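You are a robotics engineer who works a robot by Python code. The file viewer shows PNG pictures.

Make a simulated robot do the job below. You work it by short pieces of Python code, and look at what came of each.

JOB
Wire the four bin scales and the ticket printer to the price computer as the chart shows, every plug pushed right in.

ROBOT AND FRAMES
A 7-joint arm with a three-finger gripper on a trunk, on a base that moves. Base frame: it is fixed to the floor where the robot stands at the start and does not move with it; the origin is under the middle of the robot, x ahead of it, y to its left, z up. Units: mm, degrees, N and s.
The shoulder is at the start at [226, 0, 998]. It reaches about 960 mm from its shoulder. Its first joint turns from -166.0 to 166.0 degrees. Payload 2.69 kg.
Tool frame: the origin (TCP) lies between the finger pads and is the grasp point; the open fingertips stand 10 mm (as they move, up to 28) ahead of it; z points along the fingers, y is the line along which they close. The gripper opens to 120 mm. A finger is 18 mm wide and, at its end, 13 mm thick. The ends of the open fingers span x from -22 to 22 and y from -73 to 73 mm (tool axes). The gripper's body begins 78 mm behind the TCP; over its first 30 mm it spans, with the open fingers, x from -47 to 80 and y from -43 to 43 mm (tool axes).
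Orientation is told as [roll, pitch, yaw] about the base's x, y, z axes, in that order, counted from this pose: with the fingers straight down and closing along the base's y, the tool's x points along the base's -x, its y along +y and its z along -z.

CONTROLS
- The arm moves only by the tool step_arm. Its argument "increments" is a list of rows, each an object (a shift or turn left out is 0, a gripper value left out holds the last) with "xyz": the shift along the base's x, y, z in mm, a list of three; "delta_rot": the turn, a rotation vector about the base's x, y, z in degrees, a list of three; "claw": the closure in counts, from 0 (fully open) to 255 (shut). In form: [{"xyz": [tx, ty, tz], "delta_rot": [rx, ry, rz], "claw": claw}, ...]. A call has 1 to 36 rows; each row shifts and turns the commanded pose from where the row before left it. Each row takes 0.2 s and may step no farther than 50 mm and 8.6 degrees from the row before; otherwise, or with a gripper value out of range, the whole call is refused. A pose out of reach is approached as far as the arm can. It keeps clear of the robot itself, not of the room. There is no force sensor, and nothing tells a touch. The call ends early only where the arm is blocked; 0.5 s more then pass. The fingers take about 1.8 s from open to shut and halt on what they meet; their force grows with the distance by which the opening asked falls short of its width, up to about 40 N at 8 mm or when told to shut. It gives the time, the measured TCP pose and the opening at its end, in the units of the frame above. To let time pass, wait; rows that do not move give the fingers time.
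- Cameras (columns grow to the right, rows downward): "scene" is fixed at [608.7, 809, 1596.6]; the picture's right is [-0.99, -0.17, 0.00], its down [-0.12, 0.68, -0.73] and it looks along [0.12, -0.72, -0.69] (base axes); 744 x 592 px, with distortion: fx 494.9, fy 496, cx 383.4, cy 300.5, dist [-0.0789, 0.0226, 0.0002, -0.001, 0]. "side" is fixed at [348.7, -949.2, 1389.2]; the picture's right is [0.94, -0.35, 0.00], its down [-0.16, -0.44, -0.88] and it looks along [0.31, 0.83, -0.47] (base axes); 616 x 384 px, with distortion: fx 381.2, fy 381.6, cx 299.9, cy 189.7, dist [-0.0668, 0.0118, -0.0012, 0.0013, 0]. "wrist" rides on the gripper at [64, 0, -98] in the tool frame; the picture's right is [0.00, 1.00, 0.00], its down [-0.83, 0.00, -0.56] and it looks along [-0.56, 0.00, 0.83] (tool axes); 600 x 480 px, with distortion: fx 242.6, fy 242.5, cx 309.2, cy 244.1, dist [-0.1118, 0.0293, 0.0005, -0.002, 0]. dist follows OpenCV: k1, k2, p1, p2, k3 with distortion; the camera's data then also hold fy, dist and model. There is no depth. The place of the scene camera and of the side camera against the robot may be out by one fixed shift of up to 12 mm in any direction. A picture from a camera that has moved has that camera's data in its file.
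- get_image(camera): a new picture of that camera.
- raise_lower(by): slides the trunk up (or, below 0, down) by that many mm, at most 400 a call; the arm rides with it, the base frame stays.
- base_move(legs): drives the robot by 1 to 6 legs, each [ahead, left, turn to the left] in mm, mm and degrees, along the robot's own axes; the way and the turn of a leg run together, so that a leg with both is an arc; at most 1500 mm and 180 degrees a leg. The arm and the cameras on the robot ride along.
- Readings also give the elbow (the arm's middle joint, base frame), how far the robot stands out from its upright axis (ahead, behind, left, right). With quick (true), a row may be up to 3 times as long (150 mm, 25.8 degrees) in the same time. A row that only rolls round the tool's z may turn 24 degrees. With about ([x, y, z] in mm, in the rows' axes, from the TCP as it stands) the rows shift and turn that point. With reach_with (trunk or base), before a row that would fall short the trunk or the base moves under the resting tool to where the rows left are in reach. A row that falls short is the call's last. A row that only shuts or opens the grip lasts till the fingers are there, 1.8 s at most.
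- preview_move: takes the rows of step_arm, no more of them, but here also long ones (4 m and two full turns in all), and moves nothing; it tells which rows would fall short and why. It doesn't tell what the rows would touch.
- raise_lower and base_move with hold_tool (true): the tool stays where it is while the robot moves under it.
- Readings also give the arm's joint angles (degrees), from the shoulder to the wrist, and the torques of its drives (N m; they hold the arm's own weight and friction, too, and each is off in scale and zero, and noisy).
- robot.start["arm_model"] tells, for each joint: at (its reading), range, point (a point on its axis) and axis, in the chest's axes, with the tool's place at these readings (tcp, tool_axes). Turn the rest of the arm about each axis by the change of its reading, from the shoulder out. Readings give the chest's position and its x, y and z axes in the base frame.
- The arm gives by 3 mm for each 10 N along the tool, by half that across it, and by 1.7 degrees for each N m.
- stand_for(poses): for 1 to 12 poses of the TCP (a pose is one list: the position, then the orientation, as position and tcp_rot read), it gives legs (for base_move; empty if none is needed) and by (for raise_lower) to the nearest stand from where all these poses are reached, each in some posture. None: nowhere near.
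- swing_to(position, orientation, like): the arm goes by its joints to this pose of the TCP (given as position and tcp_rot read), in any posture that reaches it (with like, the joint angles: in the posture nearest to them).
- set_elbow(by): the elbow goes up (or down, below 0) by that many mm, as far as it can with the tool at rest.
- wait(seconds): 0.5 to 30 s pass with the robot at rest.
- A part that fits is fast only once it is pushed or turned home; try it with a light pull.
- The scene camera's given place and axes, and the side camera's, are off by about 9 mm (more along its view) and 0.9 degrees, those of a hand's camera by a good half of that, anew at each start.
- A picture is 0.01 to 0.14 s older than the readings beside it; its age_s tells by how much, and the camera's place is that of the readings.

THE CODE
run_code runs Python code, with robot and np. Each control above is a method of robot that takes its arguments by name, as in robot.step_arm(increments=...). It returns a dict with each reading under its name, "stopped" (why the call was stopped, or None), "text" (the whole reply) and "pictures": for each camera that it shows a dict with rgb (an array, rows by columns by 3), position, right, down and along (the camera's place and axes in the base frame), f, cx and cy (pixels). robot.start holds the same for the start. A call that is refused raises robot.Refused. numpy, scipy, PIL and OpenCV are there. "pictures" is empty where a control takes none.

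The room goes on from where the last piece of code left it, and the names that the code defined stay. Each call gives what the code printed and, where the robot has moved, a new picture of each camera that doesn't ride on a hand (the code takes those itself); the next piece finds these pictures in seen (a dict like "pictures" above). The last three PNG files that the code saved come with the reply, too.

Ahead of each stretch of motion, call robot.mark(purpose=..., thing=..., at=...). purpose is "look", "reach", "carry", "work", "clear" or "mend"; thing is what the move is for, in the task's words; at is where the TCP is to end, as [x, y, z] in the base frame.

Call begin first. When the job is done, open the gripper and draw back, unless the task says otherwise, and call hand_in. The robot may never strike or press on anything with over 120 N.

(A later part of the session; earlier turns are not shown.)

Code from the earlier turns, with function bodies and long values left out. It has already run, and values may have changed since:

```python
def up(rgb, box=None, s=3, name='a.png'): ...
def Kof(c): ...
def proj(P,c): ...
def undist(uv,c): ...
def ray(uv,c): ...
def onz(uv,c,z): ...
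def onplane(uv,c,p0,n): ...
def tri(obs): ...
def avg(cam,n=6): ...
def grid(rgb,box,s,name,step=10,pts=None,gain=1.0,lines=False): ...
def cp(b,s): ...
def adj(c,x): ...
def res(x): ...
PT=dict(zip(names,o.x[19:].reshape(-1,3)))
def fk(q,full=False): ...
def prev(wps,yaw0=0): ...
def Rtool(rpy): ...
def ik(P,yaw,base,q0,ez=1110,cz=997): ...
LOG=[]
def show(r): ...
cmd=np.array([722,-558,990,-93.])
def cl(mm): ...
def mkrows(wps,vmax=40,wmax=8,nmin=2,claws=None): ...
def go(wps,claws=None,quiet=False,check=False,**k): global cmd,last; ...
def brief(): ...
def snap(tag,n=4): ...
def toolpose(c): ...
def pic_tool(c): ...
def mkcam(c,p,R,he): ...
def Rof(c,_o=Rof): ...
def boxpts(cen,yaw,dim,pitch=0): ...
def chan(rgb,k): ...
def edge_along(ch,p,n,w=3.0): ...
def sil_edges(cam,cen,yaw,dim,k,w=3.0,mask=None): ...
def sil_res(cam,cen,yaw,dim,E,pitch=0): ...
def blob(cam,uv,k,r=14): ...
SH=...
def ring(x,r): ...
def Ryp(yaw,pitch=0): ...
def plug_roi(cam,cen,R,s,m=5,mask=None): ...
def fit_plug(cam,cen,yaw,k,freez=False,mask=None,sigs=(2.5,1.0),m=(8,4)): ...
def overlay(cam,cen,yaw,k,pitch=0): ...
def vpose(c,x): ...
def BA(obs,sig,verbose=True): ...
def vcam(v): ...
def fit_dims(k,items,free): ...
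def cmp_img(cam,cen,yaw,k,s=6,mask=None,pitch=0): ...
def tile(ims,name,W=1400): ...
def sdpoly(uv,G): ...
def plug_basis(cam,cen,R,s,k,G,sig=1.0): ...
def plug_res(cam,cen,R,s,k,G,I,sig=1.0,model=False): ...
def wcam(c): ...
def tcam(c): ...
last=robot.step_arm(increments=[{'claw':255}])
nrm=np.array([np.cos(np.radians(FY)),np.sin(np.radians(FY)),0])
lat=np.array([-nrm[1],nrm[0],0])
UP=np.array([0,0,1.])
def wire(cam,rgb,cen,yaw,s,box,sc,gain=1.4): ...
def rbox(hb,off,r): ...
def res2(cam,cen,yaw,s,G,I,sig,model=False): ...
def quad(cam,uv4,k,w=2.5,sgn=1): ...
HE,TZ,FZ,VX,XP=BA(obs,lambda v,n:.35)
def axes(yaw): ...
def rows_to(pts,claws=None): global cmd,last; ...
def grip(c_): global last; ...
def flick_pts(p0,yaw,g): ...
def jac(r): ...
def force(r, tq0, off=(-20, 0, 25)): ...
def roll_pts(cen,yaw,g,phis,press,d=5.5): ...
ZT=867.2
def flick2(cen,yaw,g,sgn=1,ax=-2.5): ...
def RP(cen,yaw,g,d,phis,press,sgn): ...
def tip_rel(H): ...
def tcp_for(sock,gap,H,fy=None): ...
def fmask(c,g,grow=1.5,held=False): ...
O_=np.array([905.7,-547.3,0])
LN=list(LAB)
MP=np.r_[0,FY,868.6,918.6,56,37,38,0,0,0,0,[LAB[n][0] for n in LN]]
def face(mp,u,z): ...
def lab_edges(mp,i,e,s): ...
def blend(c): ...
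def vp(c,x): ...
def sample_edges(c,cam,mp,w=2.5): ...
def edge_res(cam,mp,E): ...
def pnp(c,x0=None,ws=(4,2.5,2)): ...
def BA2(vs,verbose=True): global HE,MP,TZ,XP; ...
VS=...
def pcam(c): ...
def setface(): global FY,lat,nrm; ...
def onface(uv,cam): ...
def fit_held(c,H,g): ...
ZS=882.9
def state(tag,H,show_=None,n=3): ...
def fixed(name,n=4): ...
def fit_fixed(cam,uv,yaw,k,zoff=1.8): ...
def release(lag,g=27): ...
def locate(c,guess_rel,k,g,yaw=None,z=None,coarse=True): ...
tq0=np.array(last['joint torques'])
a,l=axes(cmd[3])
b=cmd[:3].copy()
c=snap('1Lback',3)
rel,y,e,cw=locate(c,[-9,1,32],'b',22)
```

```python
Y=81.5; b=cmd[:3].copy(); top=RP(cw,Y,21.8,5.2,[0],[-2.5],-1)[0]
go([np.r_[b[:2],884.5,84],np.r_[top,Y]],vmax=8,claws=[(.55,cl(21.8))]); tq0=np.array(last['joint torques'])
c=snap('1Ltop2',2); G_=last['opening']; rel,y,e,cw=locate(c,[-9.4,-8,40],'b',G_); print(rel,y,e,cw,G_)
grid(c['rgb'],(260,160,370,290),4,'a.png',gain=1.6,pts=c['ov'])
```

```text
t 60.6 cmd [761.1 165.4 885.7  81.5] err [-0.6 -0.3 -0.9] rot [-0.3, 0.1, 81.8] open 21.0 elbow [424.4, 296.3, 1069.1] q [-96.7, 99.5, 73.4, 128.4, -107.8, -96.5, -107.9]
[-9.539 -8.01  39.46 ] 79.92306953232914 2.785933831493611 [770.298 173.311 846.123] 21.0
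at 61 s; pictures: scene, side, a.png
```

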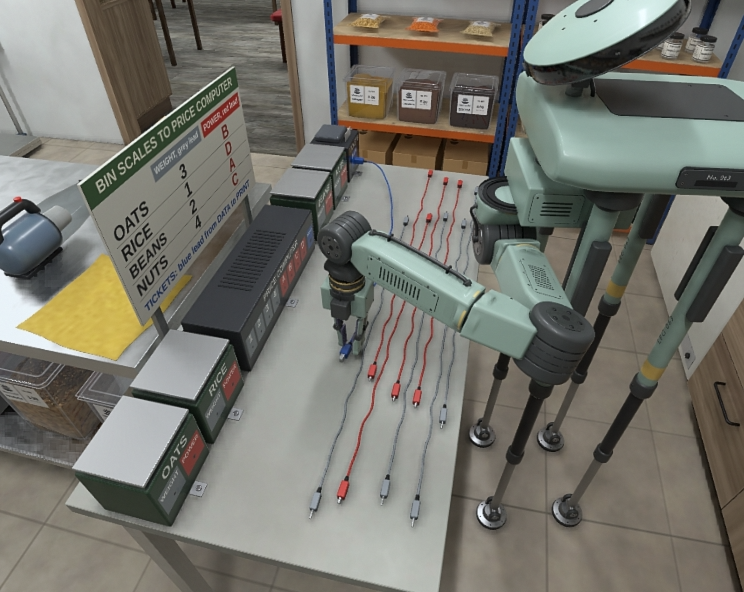

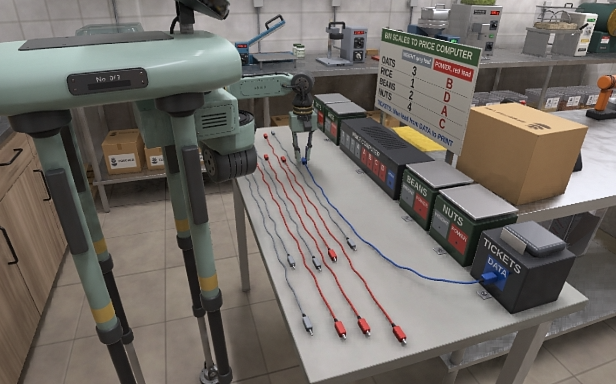

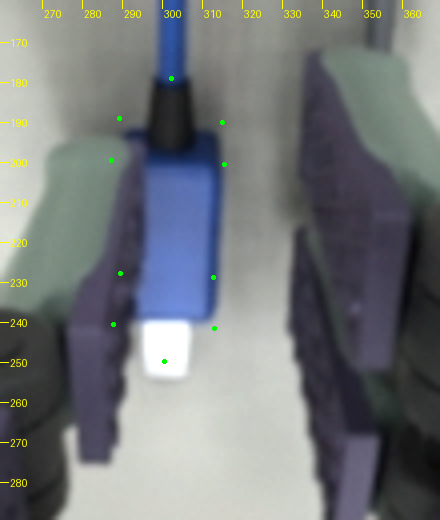

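```python
a,l=axes(cmd[3]); b=cmd[:3].copy(); b[2]=ZT+16
rows_to([b+.3*UP,b-1.7*UP]); F=force(last,tq0,(0,-10,28)); brief(); print(F)
dz=np.clip((-F[2]-3.5)*.4,-1,1); b=cmd[:3]+dz*UP
rows_to([b-2*l,b-5*l+.3*UP,b-8*l+.3*UP,b-10.5*l]); F=force(last,tq0,(0,-10,28)); brief(); print(F)
c=snap('1Lroll3',2); grid(c['rgb'],(260,160,370,290),5,'a.png',gain=1.6)
```

```text
t 61.2 cmd [761.1 165.4 881.5  81.5] err [-1.1  0.3  2.5] rot [-0.5, 0.0, 81.7] open 21.0 elbow [425.4, 292.9, 1065.9] q [-96.8, 99.3, 73.7, 128.5, -107.4, -96.4, -108.0]
[ 1.164 -0.324 -4.264]
t 62.3 cmd [771.5 163.8 881.8  81.5] err [ 0.3  0.3 -0.3] rot [-0.3, 0.1, 81.7] open 21.0 elbow [439.1, 296.0, 1067.8] q [-94.8, 99.4, 74.3, 127.2, -107.0, -96.2, -108.5]
[ 0.102  0.194 -2.542]
at 62 s; pictures: scene, side, a.png
```

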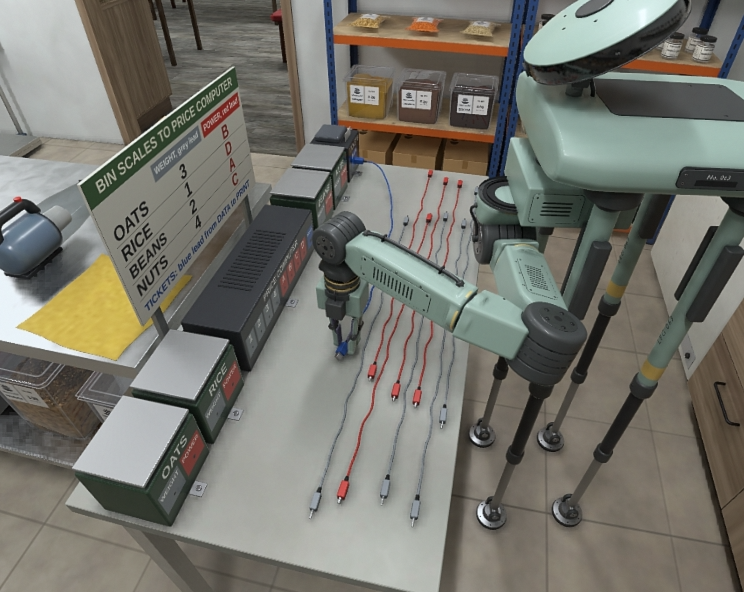

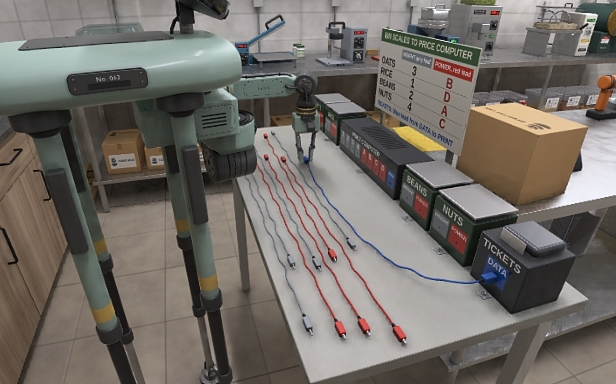

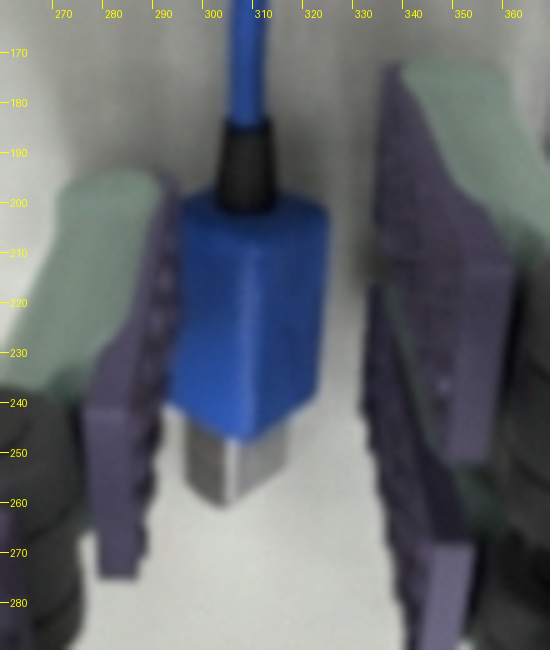

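```python
b=cmd[:3].copy()
rows_to([b-f*l-d*UP for f,d in[(.6,2.2),(2,4.3),(3.5,6.5),(4.8,9),(5.6,11.5)]]); brief(); print(force(last,tq0,(0,-10,28)))
```

```text
t 63.8 cmd [777.1 163.  870.3  81.5] err [-1.7 -0.3 -0. ] rot [-0.3, 0.2, 81.7] open 21.0 elbow [441.5, 296.5, 1061.0] q [-94.0, 98.7, 76.1, 127.2, -105.3, -95.4, -108.9]
[-0.091 -2.076  0.558]
at 64 s; pictures: scene, side
```

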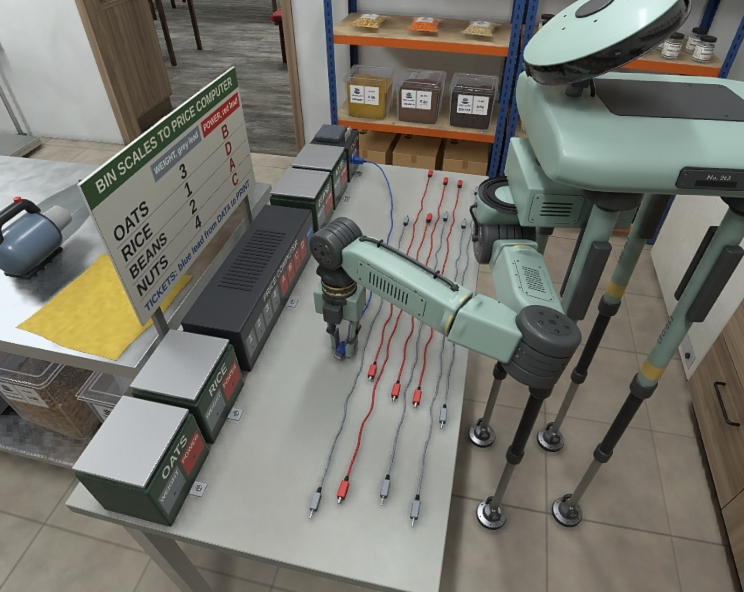

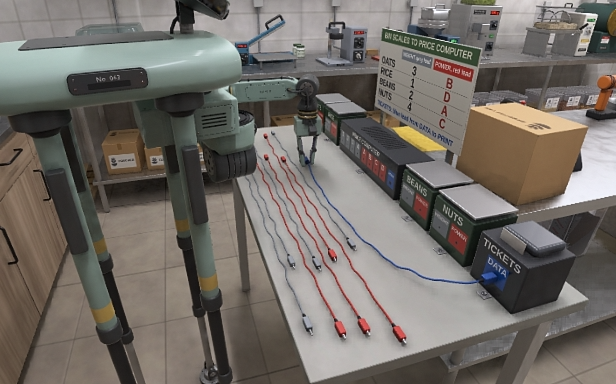

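```python
SH['b']=SH['bw'].copy()
c=snap('1Lrolled',3); rel,y,e,cw=locate(c,[-9.4,-2,24],'b',last['opening']); print(rel,y,e,cw); grid(c['rgb'],(260,160,370,290),5,'a.png',gain=1.6,pts=c['ov'])
```

```text
[-9.559  0.473 24.169] 83.0613775481091 4.266424508312253 [777.853 172.513 846.123]
at 64 s; pictures: a.png
```

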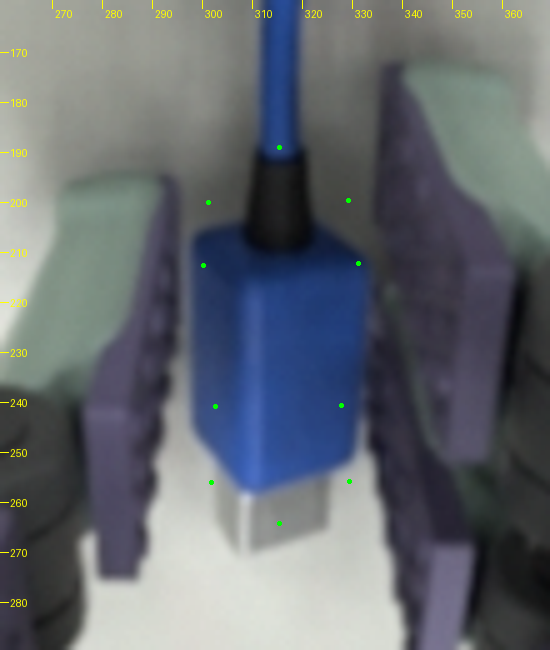

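```python
b=cmd[:3].copy()
rows_to([b-f*l for f in(2,4.5,6.3,6.3)]); brief()
c=snap('1Lrolled2',1); c=snap('1Lrolled2',2); rel,y,e,cw=locate(c,[-9.4,2,24],'b',last['opening']); print(rel,y,e,cw); grid(c['rgb'],(260,160,370,290),5,'a.png',gain=1.6,pts=c['ov'])
```

```text
t 64.8 cmd [783.3 162.1 870.3  81.5] err [ 0.2  1.2 -0. ] rot [-0.2, 0.2, 81.7] open 21.0 elbow [452.5, 298.5, 1060.1] q [-92.9, 98.7, 76.4, 126.3, -105.2, -95.3, -109.1]
[-9.538  0.481 24.58 ] 83.079075148719 3.956705278382596 [784.543 172.076 846.123]
at 65 s; pictures: scene, side, a.png
```

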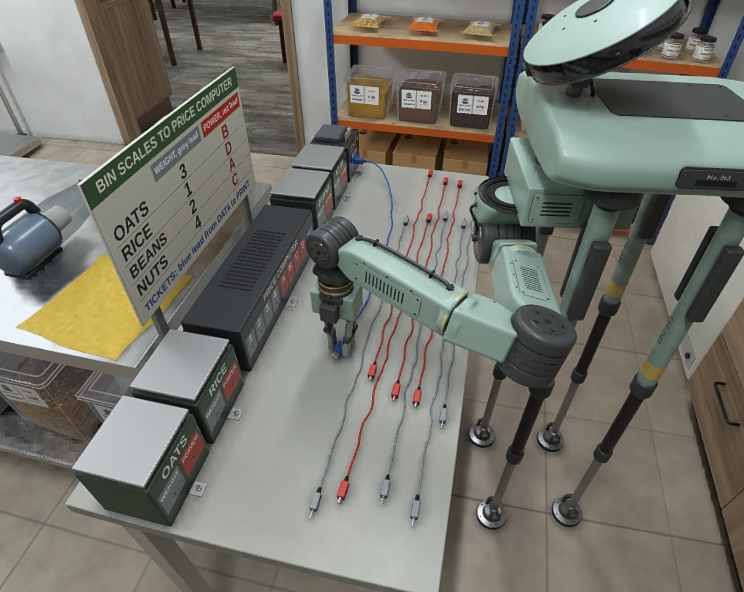

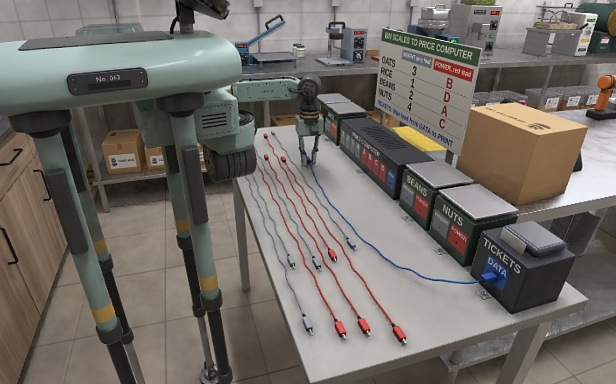

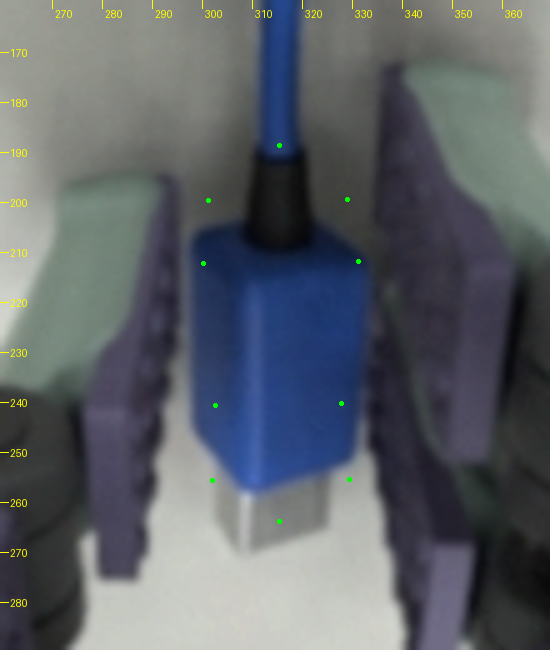

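```python
rows_to([cmd[:3]-.6*UP,cmd[:3]-.8*UP,cmd[:3]-.8*UP],claws=[(1,255)]); brief()
```

```text
t 65.9 cmd [783.3 162.1 869.5  81.5] err [ 0.1 -0.4  1.1] rot [-0.4, 0.0, 81.4] open 20.9 elbow [452.5, 298.5, 1060.1] q [-92.9, 98.6, 76.5, 126.4, -105.0, -95.3, -108.8]
at 66 s; pictures: scene, side
```

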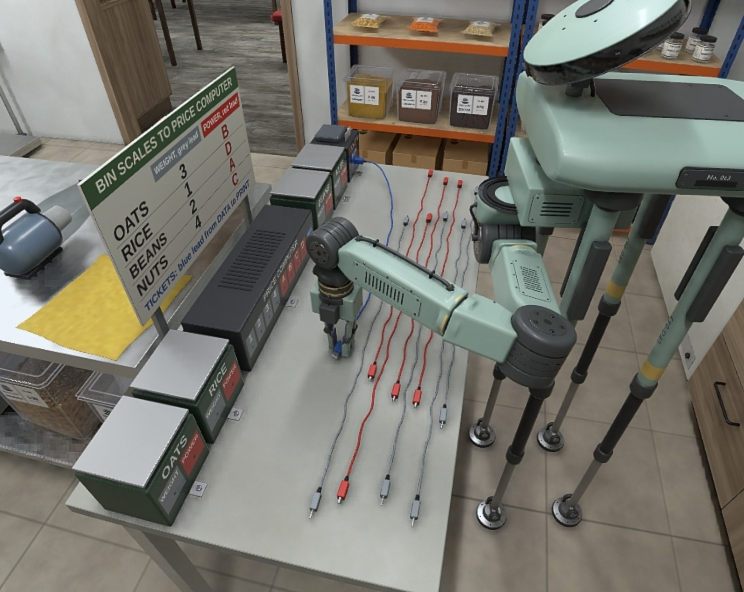

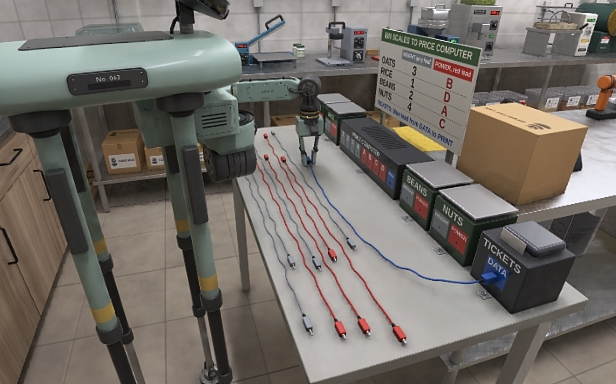

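```python
c=snap('1Lgrip',3); grid(c['rgb'],(260,160,370,290),5,'a.png',gain=1.6); print(force(last,tq0))
```

```text
[ 0.128 -0.94  -0.285]
at 66 s; pictures: a.png
```

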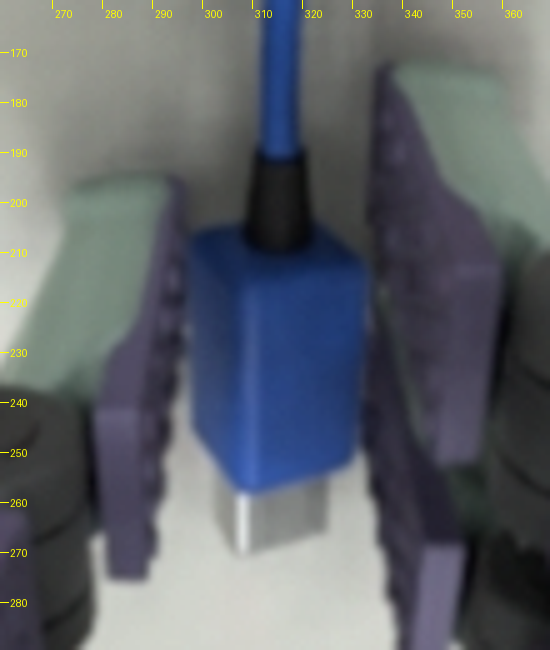

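```python
b=cmd[:3].copy(); b[2]=870.2
rows_to([b-f*l for f in(2,6,10,14,18,22,25,27,28)],claws=[(1,cl(25)),(7,255)]); brief()
```

```text
t 68.1 cmd [811.  157.9 870.2  81.5] err [-0.5 -0.5  0.7] rot [-0.3, 0.1, 81.4] open 16.5 elbow [479.3, 296.1, 1066.3] q [-88.1, 100.0, 77.9, 122.4, -104.9, -94.5, -109.5]
at 68 s; pictures: scene, side
```

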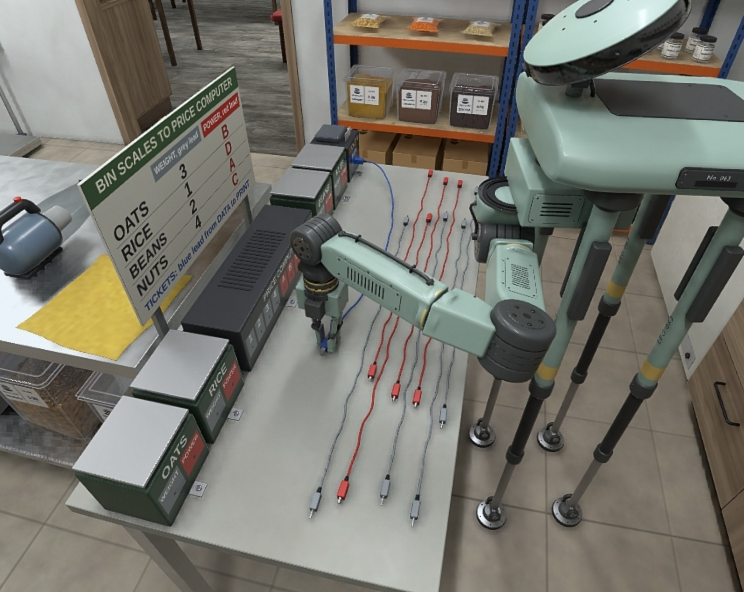

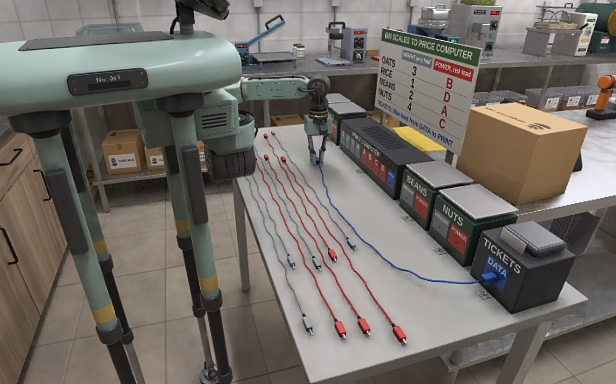

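```python
c=snap('1Lgrip2',3); rel,y,e,cw=locate(c,[-9.4,0,24],'b',last['opening'],coarse=False); print(rel,y,e,cw); grid(c['rgb'],(260,160,370,290),5,'a.png',gain=1.6,pts=c['ov'])
```

```text
[-5.953  1.103 24.648] 85.0494357281136 4.148256088930017 [810.846 163.271 846.123]
at 68 s; pictures: a.png
```

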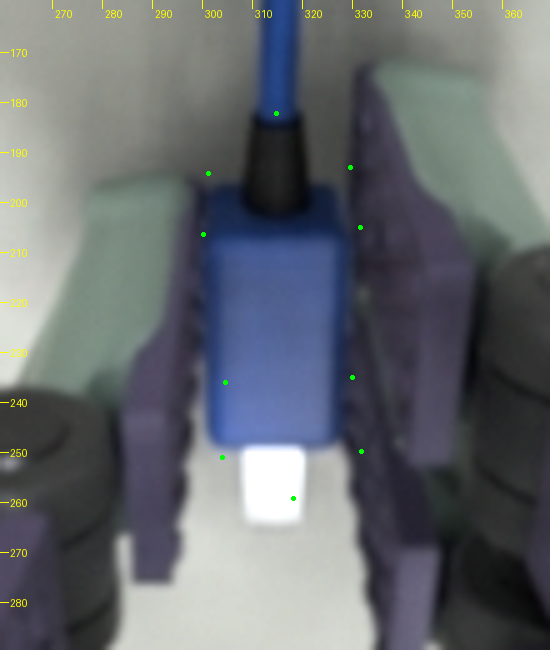

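```python
SH['b']=SH['bn'].copy()
robot.mark(purpose='mend',thing='roll the blue plug a quarter turn the other way',at=list(cmd[:3]+16*l))
print(grip(cl(21.8)))
a,l=axes(cmd[3]); b=cmd[:3].copy(); top=RP(b+6*a,cmd[3],21.8,5.3,[0],[-2.5],1)[0]
go([np.r_[b[:2],883,cmd[3]],np.r_[top,cmd[3]]],vmax=8); tq0=np.array(last['joint torques'])
c=snap('1Ltop3',2); G_=last['opening']; rel,y,e,cw=locate(c,[-9.4,8,40],'b',G_); print(rel,y,e,cw,G_)
grid(c['rgb'],(260,160,370,290),4,'a.png',gain=1.6,pts=c['ov'])
```

```text
21.0
t 70.0 cmd [818.6 153.3 885.7  81.5] err [-0.6  1.1 -0.1] rot [-0.1, 0.0, 81.4] open 21.0 elbow [489.1, 297.8, 1074.4] q [-86.6, 101.0, 76.3, 121.0, -106.6, -95.6, -110.1]
[-9.272  7.736 39.322] 80.69545914490129 2.781996475203565 [812.265 163.914 846.123] 21.0
at 70 s; pictures: scene, side, a.png
```

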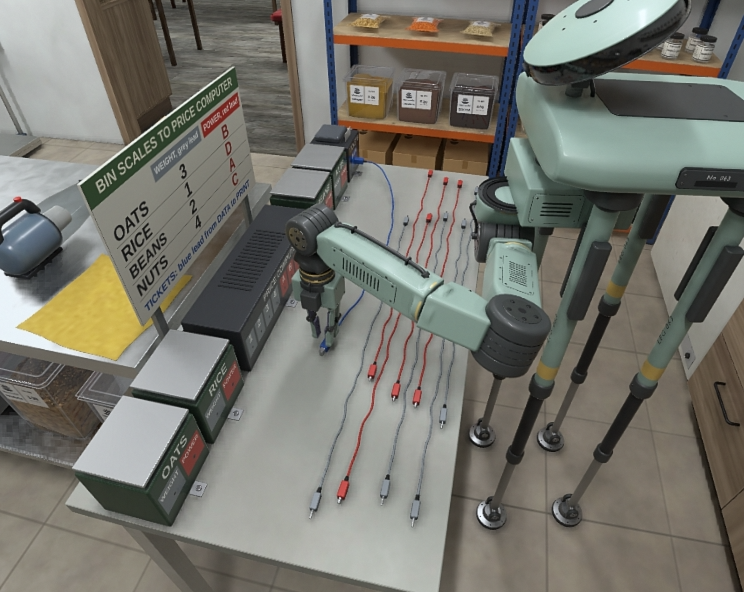

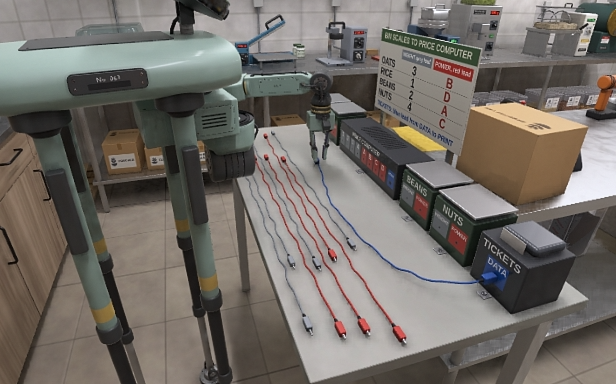

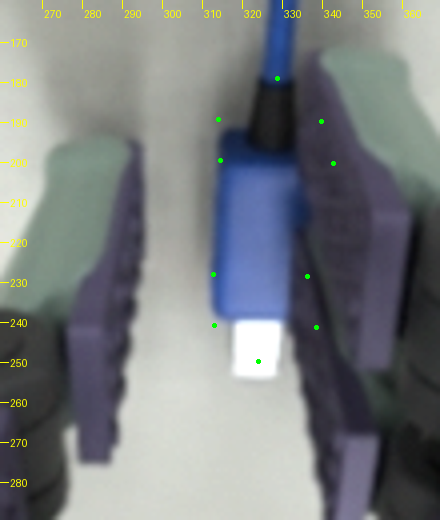

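```python
b=cmd[:3].copy(); b[2]=ZT+16
rows_to([b+.3*UP,b-1.7*UP]); F=force(last,tq0,(-10,10,28)); print(F)
dz=np.clip((-F[2]-3.8)*.4,-1,1); b=cmd[:3]+dz*UP
rows_to([b+2*l,b+5*l+.3*UP,b+8*l+.2*UP,b+10.3*l-.2*UP]); F=force(last,tq0,(-10,10,28)); brief(); print(F)
c=snap('1Lroll4',2); grid(c['rgb'],(260,160,370,290),4,'a.png',gain=1.6)
```

```text
[-0.342 -1.318 -4.405]
t 71.6 cmd [808.4 154.9 881.5  81.5] err [-0.3 -0.5  0.8] rot [-0.1, -0.1, 81.4] open 21.0 elbow [479.0, 297.5, 1073.3] q [-88.1, 100.5, 76.1, 122.4, -106.3, -95.7, -110.0]
[ 0.374 -0.331 -2.053]
at 72 s; pictures: scene, side, a.png
```

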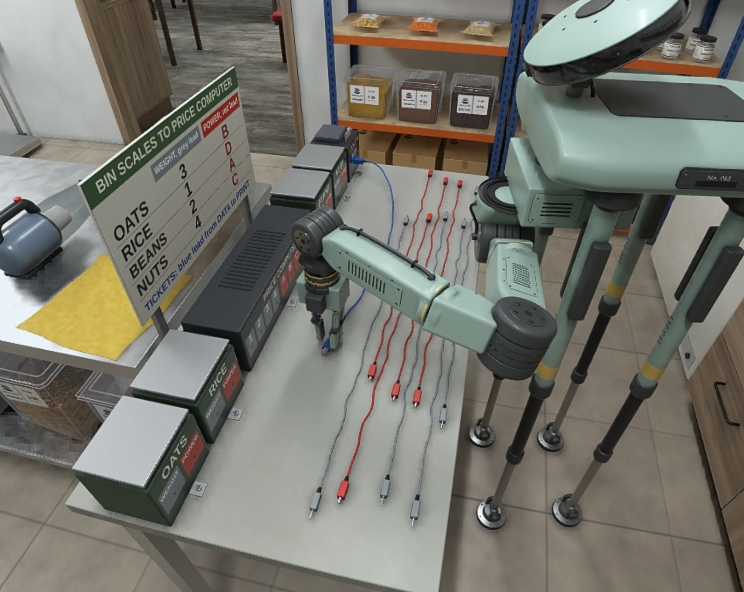

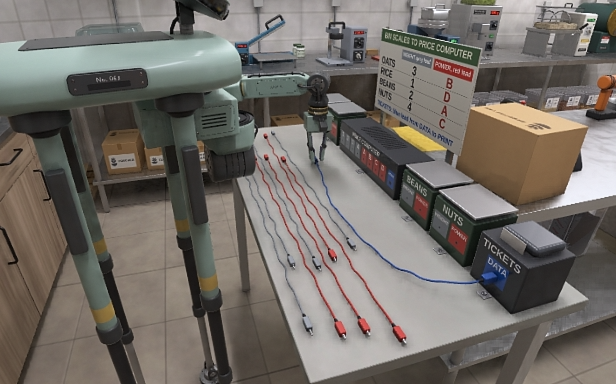

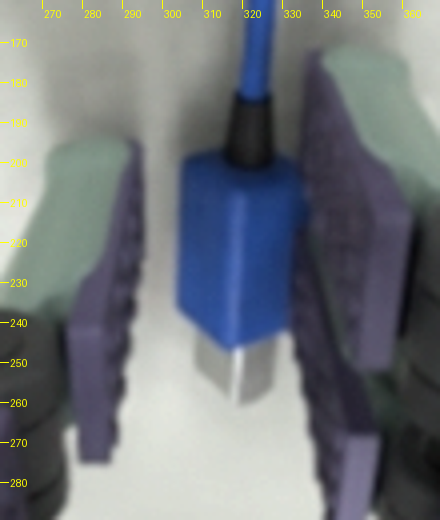

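```python
b=cmd[:3].copy()
rows_to([b+f*l-d*UP for f,d in[(1.3,1.7),(3.3,3.4),(5.5,5.5),(7.6,8),(9.3,10.3),(10,11.3),(10,11.3)]]); brief(); print(force(last,tq0,(0,10,28)))
SH['b']=SH['bw'].copy()
c=snap('1Lrolled3',1); c=snap('1Lrolled3',2); rel,y,e,cw=locate(c,[-9.4,2,24],'b',last['opening']); print(rel,y,e,cw); grid(c['rgb'],(260,160,370,290),4,'a.png',gain=1.6,pts=c['ov'])
```

```text
t 73.1 cmd [798.5 156.3 870.2  81.5] err [-0.3 -0.7  0.2] rot [-0.2, 0.0, 81.4] open 21.0 elbow [465.8, 300.4, 1064.4] q [-90.1, 99.3, 77.0, 124.7, -105.0, -95.0, -109.9]
[-0.357 -0.717  0.155]
[-9.129 -2.831 24.021] 79.26573450558485 3.5541938185375033 [802.984 164.863 846.123]
at 73 s; pictures: scene, side, a.png
```

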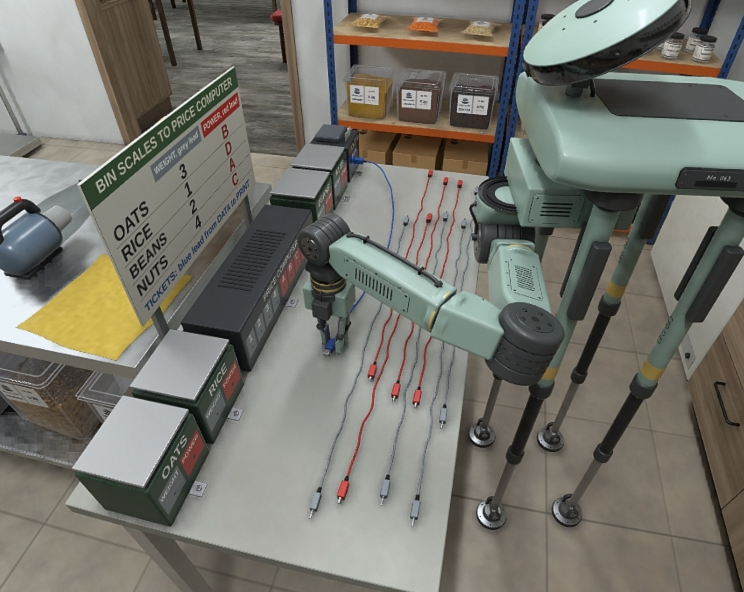

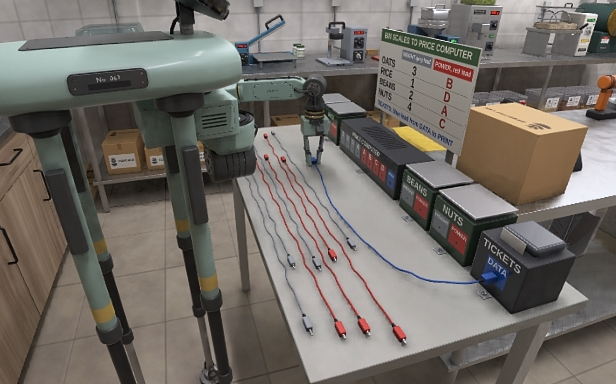

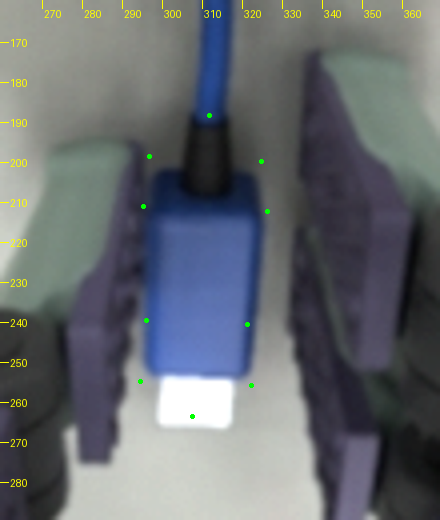

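```python
def sock(n): return face(MP,[MP[11+LN.index(n)]],[ZS])[0]
p=cmd[:3]-2.3*l; rows_to([np.r_[p,80]]); print(grip(255))
c=snap('1Lgrip3',3); zrel=blend(c)[0][2]-TZ-8
H,e,ov=fit_held(c,dict(k='b',rel=np.array([-9.2,0,zrel]),dyaw=0),16); print(H,e)
ia=grid(c['rgb'],(280,170,350,290),5,None,gain=1.6,pts=ov)
T=tcp_for(sock('PRINT'),7,H); print(T)
robot.mark(purpose='carry',thing='blue lead plug to PRINT',at=list(tcp_for(sock('PRINT'),-12.3,H)[:3]))
go([[810,162,895,68],[848,130,920,12],[870,40,925,-28],[866,-70,918,-28],T-np.r_[9*nrm-2*UP,2],T],vmax=36,check=True); tq0=np.array(last['joint torques'])
c=snap('PRINToff',5); ib=grid(c['rgb'],(280,170,350,310),5,None,gain=2.4); tile([ia,ib],'a.png'); grid(c['rgb'],(0,0,600,400),2,'b.png',step=50,gain=1.3)
```

```text
16.2
{'k': 'b', 'rel': array([-9.251, -0.2  , 24.356]), 'dyaw': np.float64(-0.19761229118700863)} 3.3800560763185254
[ 881.841 -123.877  907.256   -2.384]
t 79.7 cmd [ 881.8 -123.9  907.3   -2.4] err [0.2 0.5 0.5] rot [0.0, -0.2, -2.3] open 16.2 elbow [709.4, 195.5, 1116.1] q [-45.7, 108.6, 77.7, 118.2, -111.9, -91.6, -64.5]
at 80 s; pictures: scene, side, a.png, b.png
```

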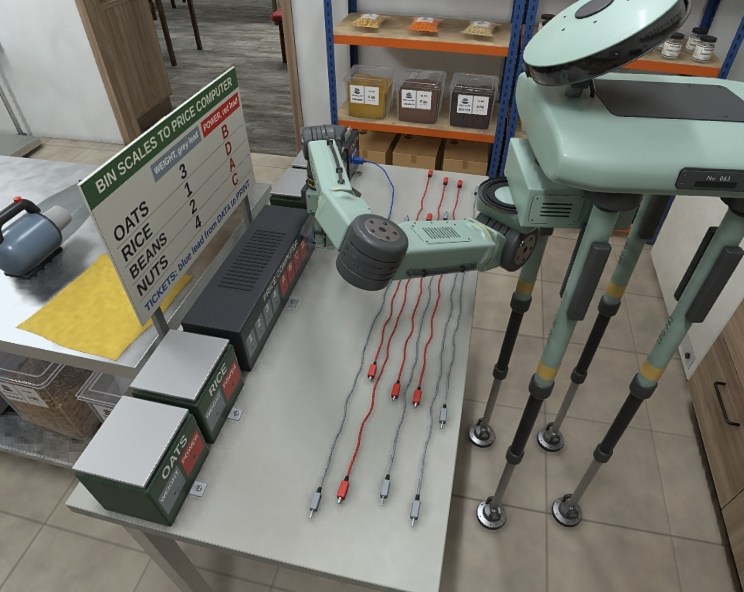

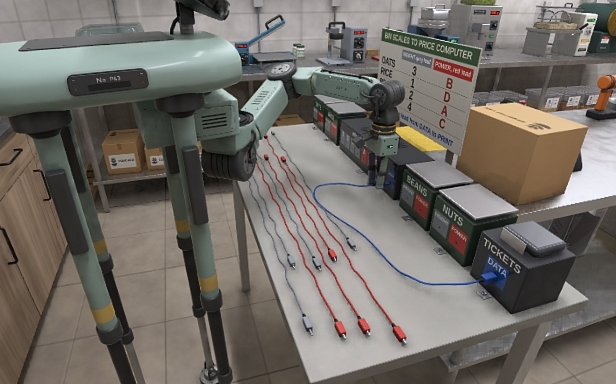

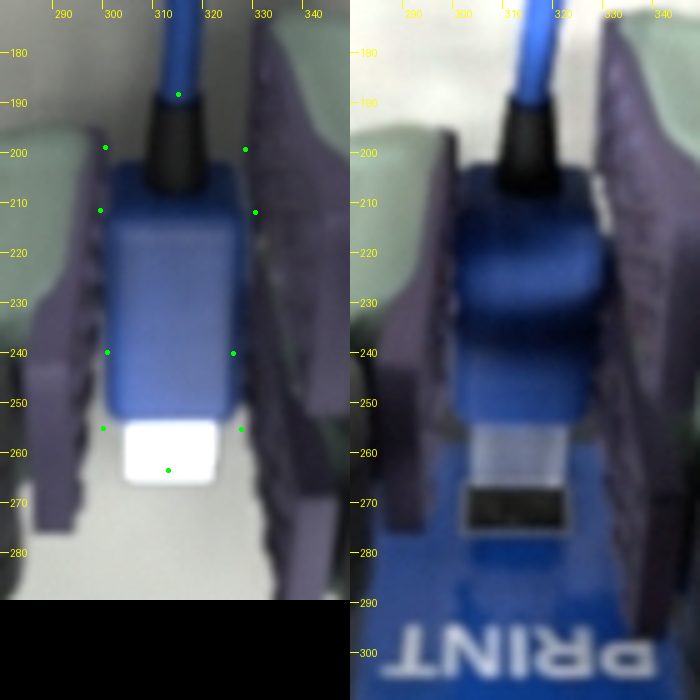

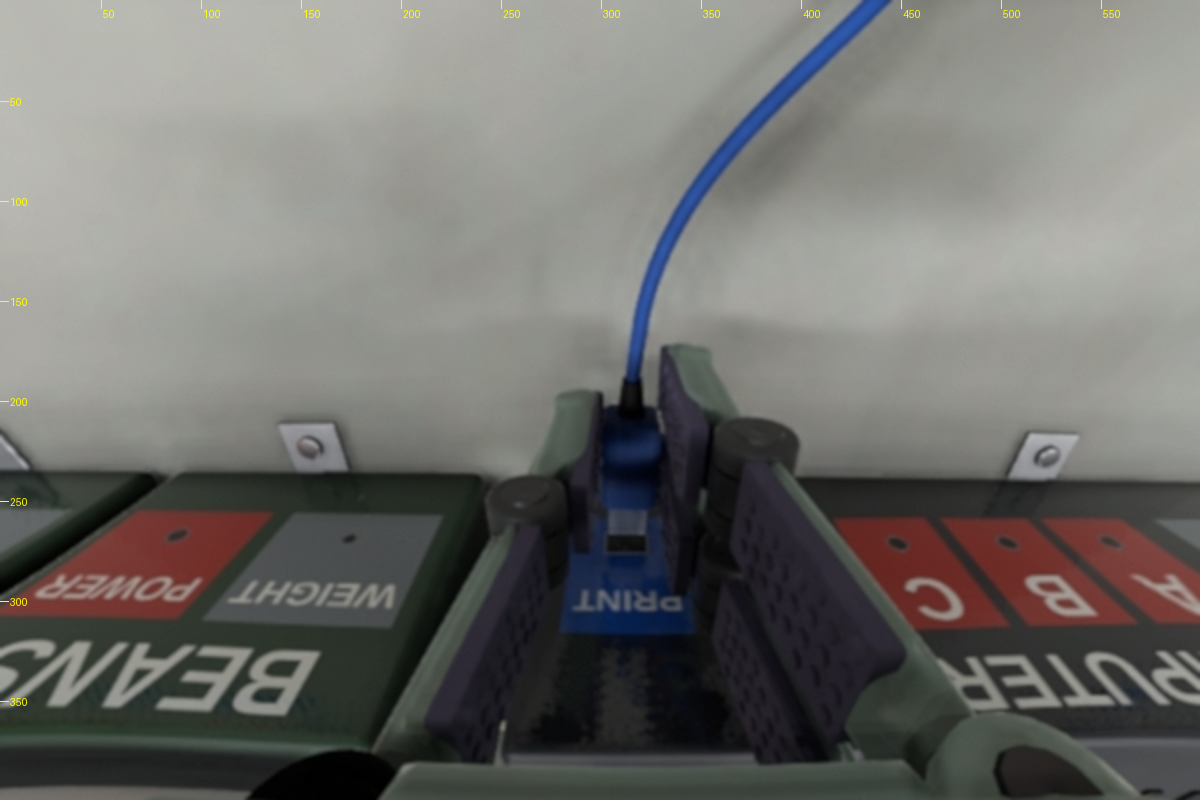

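```python
def addview(c,it=2,verbose=True):
    v=[i for i,x in enumerate(LOG) if x is c][0]
    if v not in VS: VS.append(v)
    for i in range(it):
        pnp(c,c.get('x'),ws=(4,2.5) if i==0 else (2,)); BA2(VS,verbose and i==it-1); setface()
addview(c)
pt,Rt=vp(c,c['x']); cam=pcam(c); print(c['x'],len(c['E']))
H2,e,ov=fit_held(c,H,16.2); print(H2,e)
tip=pt+Rt@tip_rel(H2); u0=MP[11+LN.index('PRINT')]; print('tip',(tip-O_)@nrm-MP[0],(tip-O_)@lat-u0,tip[2])
pts=list(proj([tip+lat*a+UP*4 for a in(-5.85,5.85)],cam))+list(proj(face(MP,u0+np.array([-6.3,6.3,6.3,-6.3]),ZS+np.array([-4.3,-4.3,4.3,4.3])),cam))
for n in['BEANS_W','BEANS_P','C','B','A']: print(n,proj(sock(n),cam)[0])
tile([grid(c['rgb'],(290,245,340,285),12,None,gain=2.5,pts=pts,step=5),grid(c['rgb'],(430,255,570,285),6,None,gain=2,pts=proj([sock(n) for n in'CBA'],cam)),grid(c['rgb'],(70,255,190,285),6,None,gain=2,pts=proj([sock(n) for n in['BEANS_W','BEANS_P']],cam))],'a.png')
```

```text
he,table,tip [ -3.095  -3.787   1.807  -0.057  -0.388  -0.261 838.151  28.842] sd [0.275 0.236 0.455 0.049 0.072 0.062 0.623 0.678]
map [ -0.208  -2.591 869.197 919.359  56.113  36.044  37.637   0.144   0.102  -0.085   0.377] 
 {'DATA': 0.2, 'NUTS_P': 119.0, 'NUTS_W': 182.9, 'BEANS_P': 265.7, 'BEANS_W': 329.6, 'PRINT': 421.8, 'D': 471.0, 'C': 513.9, 'B': 556.1, 'A': 598.5, '4': 648.9, '3': 690.0, '2': 732.7, '1': 775.3, 'RICE_P': 868.0, 'RICE_W': 933.0, 'OATS_P': 1014.0, 'OATS_W': 1079.0}
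sd [0.337 0.071 0.535 0.5   0.175 0.293 2.837 0.079 0.077 0.265 0.138] med 0.11216842595494995
[ 0.083 -0.052 -0.286  0.035 -0.028  0.024] 366
{'k': 'b', 'rel': array([-9.959, -0.334, 24.356]), 'dyaw': np.float64(-1.2817635259475584)} 4.143495263113946
tip -5.790922097593237 -0.4708987602920729 883.0893574645269
BEANS_W [174.715 269.067]
BEANS_P [ 88.882 267.187]
C [447.82  271.244]
B [502.602 270.921]
A [554.173 270.667]
at 80 s; pictures: a.png
```

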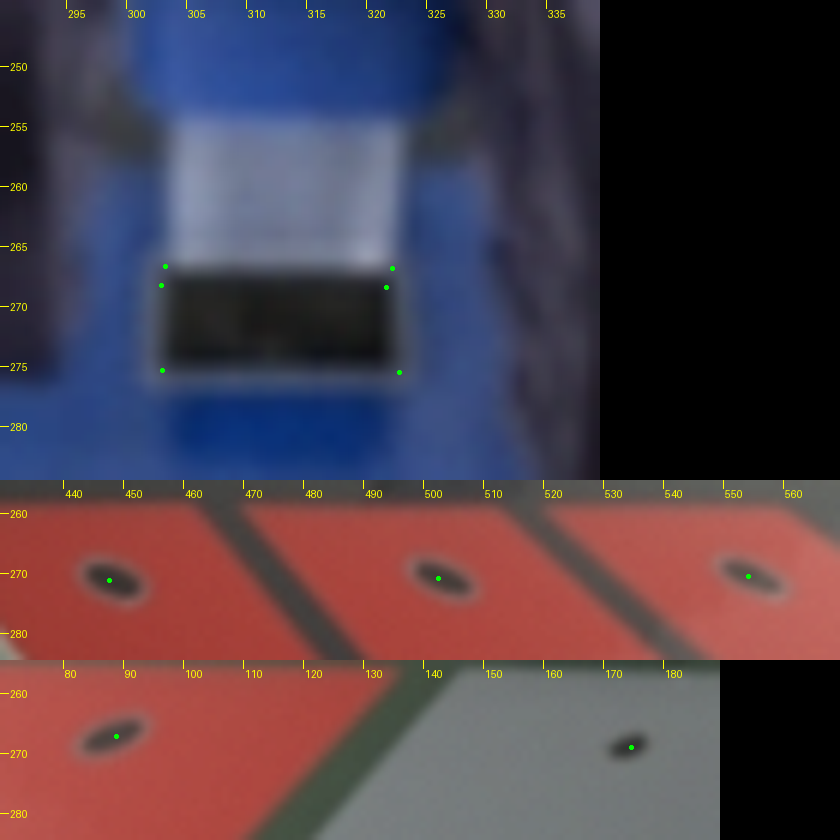

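```python
PLEN={'b':12.3,'r':None,'g':None}
def offs(c,H,n):
    pt,Rt=vp(c,c['x']); tip=pt+Rt@tip_rel(H); return np.array([(tip-O_)@nrm-MP[0],(tip-O_)@lat-MP[11+LN.index(n)],tip[2]-ZS])
def st(tag,H,n):
    c=snap(tag,2); pnp(c,ws=(3.5,2)); s=offs(c,H,n); F=force(last,tq0,tip_rel(H)); F=np.array([F@nrm,F@lat,F[2]]); lag=float((cmd[:3]-vp(c,c['x'])[0])@nrm)
    print(' ',tag,'depth,du,dz',s.round(2),'F',F.round(1),'lag',round(lag,1)); return c,s,F,lag
def enter(n,H,s,dyaw=0,d=4.5):
    robot.mark(purpose='work',thing='push the plug into '+n,at=list(cmd[:3]+(SH[H['k']][3]-s[0])*nrm))
    y=cmd[3]+dyaw; b=cmd[:3]-s[1]*lat-s[2]*UP-(Rtool([0,0,y])-Rtool([0,0,cmd[3]]))@tip_rel(H); g=-s[0]
    rows_to([np.r_[b+x*nrm,y] for x in(g*.35,g*.8,g+d*.45,g+d)])
    return st(n+' in',H,n)
def home(n,H,s,lag,over=7.5):
    D=SH[H['k']][3]-s[0]-lag+over; b=cmd[:3].copy(); k=int(np.ceil(D/3.6))
    rows_to([b+D*min(1,(i+1)/(k-.3))*nrm for i in range(k)])
    return st(n+' home',H,n)
def pull(n,H,lag,d=2.2):
    b=cmd[:3]-lag*nrm; robot.mark(purpose='work',thing='light pull on the plug in '+n,at=list(b))
    rows_to([b+x*nrm for x in(lag*.4,-d*.3,-d)])
    return st(n+' pull',H,n)
def crop(c,gain=2.6,s=5): return grid(c['rgb'],(285,185,345,300),s,None,gain=gain)
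s=offs(c,H,'PRINT'); print(s); s[1]=.15
c1,s,F,lag=enter('PRINT',H,s)
if s[0]>1.2:
    c2,s,F,lag=home('PRINT',H,s,lag); c3,s,F,lag=pull('PRINT',H,lag); tile([crop(x) for x in(c1,c2,c3)],'a.png')
else: tile([crop(c1,s=8)],'a.png')
```

```text
[-6.494  0.162  0.187]
  PRINT in depth,du,dz [ 2.32 -0.03  0.21] F [ 5.3 -1.8 -1.6] lag 1.7
  PRINT home depth,du,dz [11.85  0.01  0.14] F [23.1 -3.5 -2.6] lag 7.8
  PRINT pull depth,du,dz [11.82 -0.    0.29] F [-0.5 -0.7 -0.2] lag -1.7
at 83 s; pictures: scene, side, a.png
```

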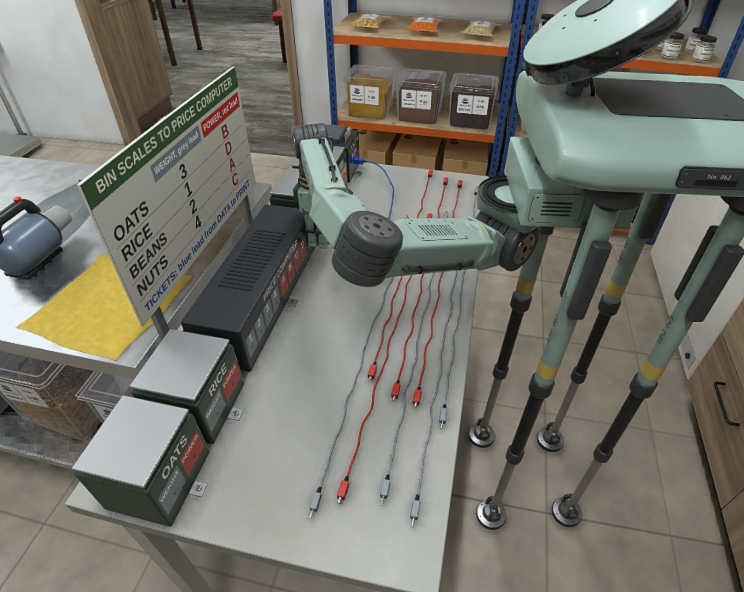

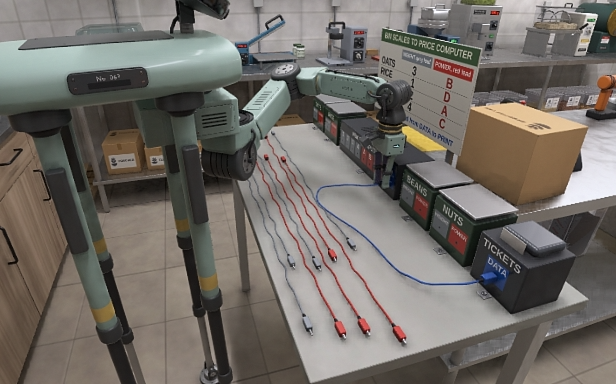

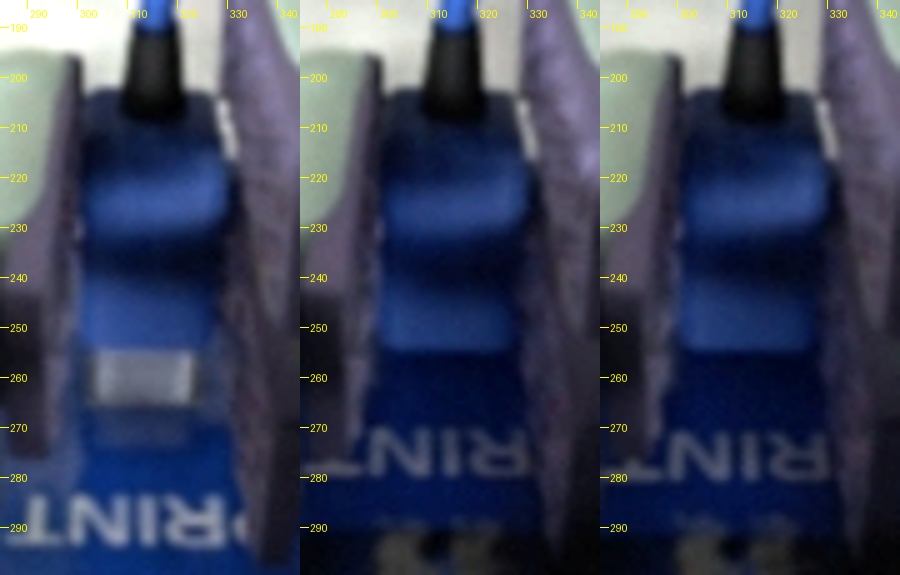

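```python
rows_to([cmd[:3]-1.3*nrm]); c3,s,F,lag=st('PRINT pull2',H,'PRINT')
sd=fixed('side',6)
cen,yaw=fit_fixed(sd,proj(PT['2R'],sd)[0],-93,'g'); print(cen,yaw,PT['2R'],XP['2R'])
grid(sd['rgb'],(300,170,420,290),7,'a.png',pts=proj(cen,sd))
```

```text
PRINT pull2 depth,du,dz [11.72 -0.03  0.31] F [-6.5 -1.1  0.5] lag -2.8
[ 711.7   -306.618  845.451] -92.74365103642621 [ 712.304 -305.541  845.177] [ 713.207 -306.248  843.735]
at 83 s; pictures: scene, side, a.png
```

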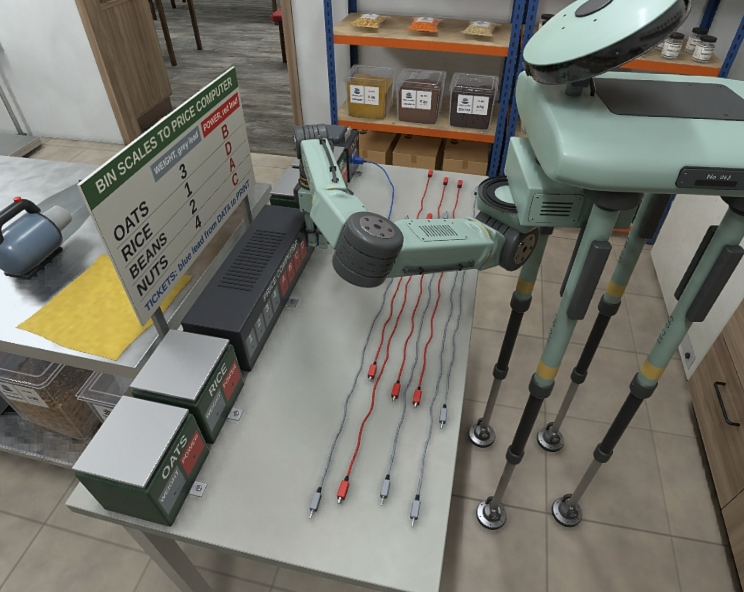

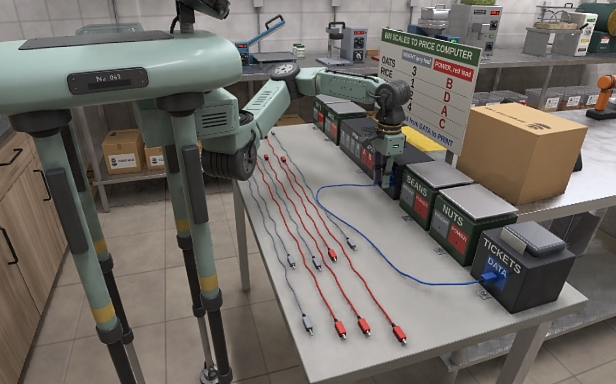

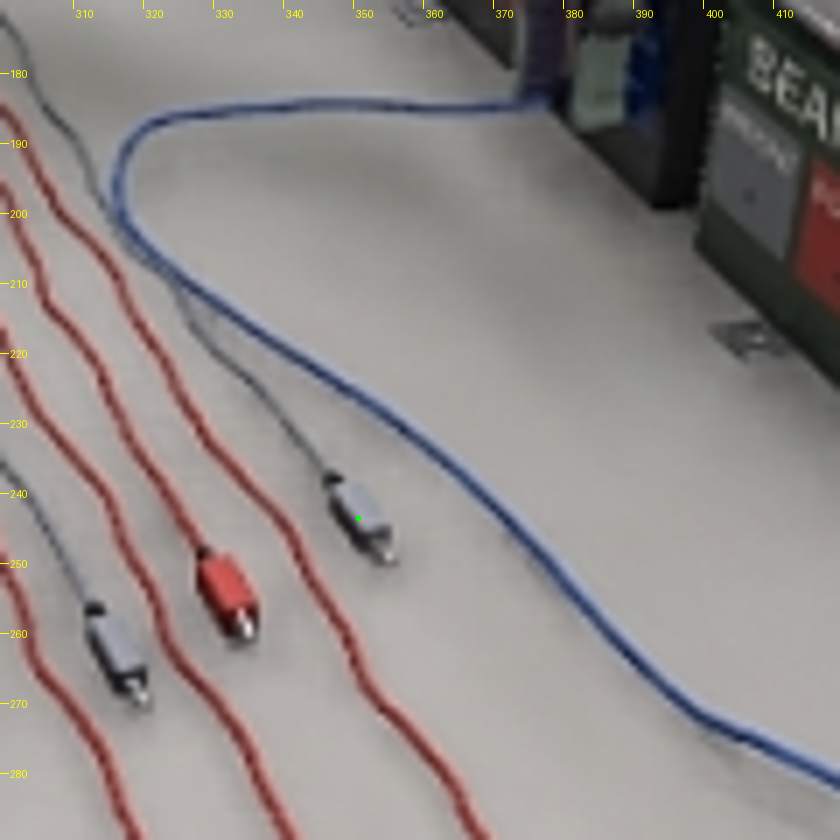

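```python
ZH=893
def hover_pose(cen,yaw,off=9.0):
    a,l=axes(yaw); return np.r_[(np.array(cen)-off*a)[:2],ZH,yaw]
def leave():
    b=cmd[:3].copy(); return [np.r_[b-5*nrm+17*UP,cmd[3]]]
def look_plug(tag,k,show_=True):
    c=snap(tag,3); rel,y,e,cw=locate(c,[-9,0,ZH-TZ-6],k,last['opening']); print(tag,'rel',rel.round(2),'yaw',round(y,1),'e',round(e,1),cw.round(1))
    if show_: grid(c['rgb'],(215,110,415,290),4,'a.png',gain=1.5,pts=c['ov'],step=20)
    return c,cw,y
release(lag)
T=hover_pose([713.2,-306.2,0],-92.7)
robot.mark(purpose='reach',thing='grey lead, right plug',at=[T[0],T[1],869.5])
go(leave()+[[830,-175,938,-35],[730,-285,920,-85],T],claws=[(.5,cl(22))],vmax=45,check=True)
c,cw,y=look_plug('2Rpre','g')
```

```text
t 87.4 cmd [ 713.6 -297.2  893.   -92.7] err [-0.5 -0.1  1.2] rot [0.1, 0.2, -92.5] open 22.0 elbow [815.6, 47.4, 1092.9] q [-15.3, 103.6, 72.2, 131.7, -112.0, -93.9, -18.8]
2Rpre rel [-9.38 -0.1  49.99] yaw -92.4 e 1.7 [ 713.  -306.8  843.7]
at 87 s; pictures: scene, side, a.png
```

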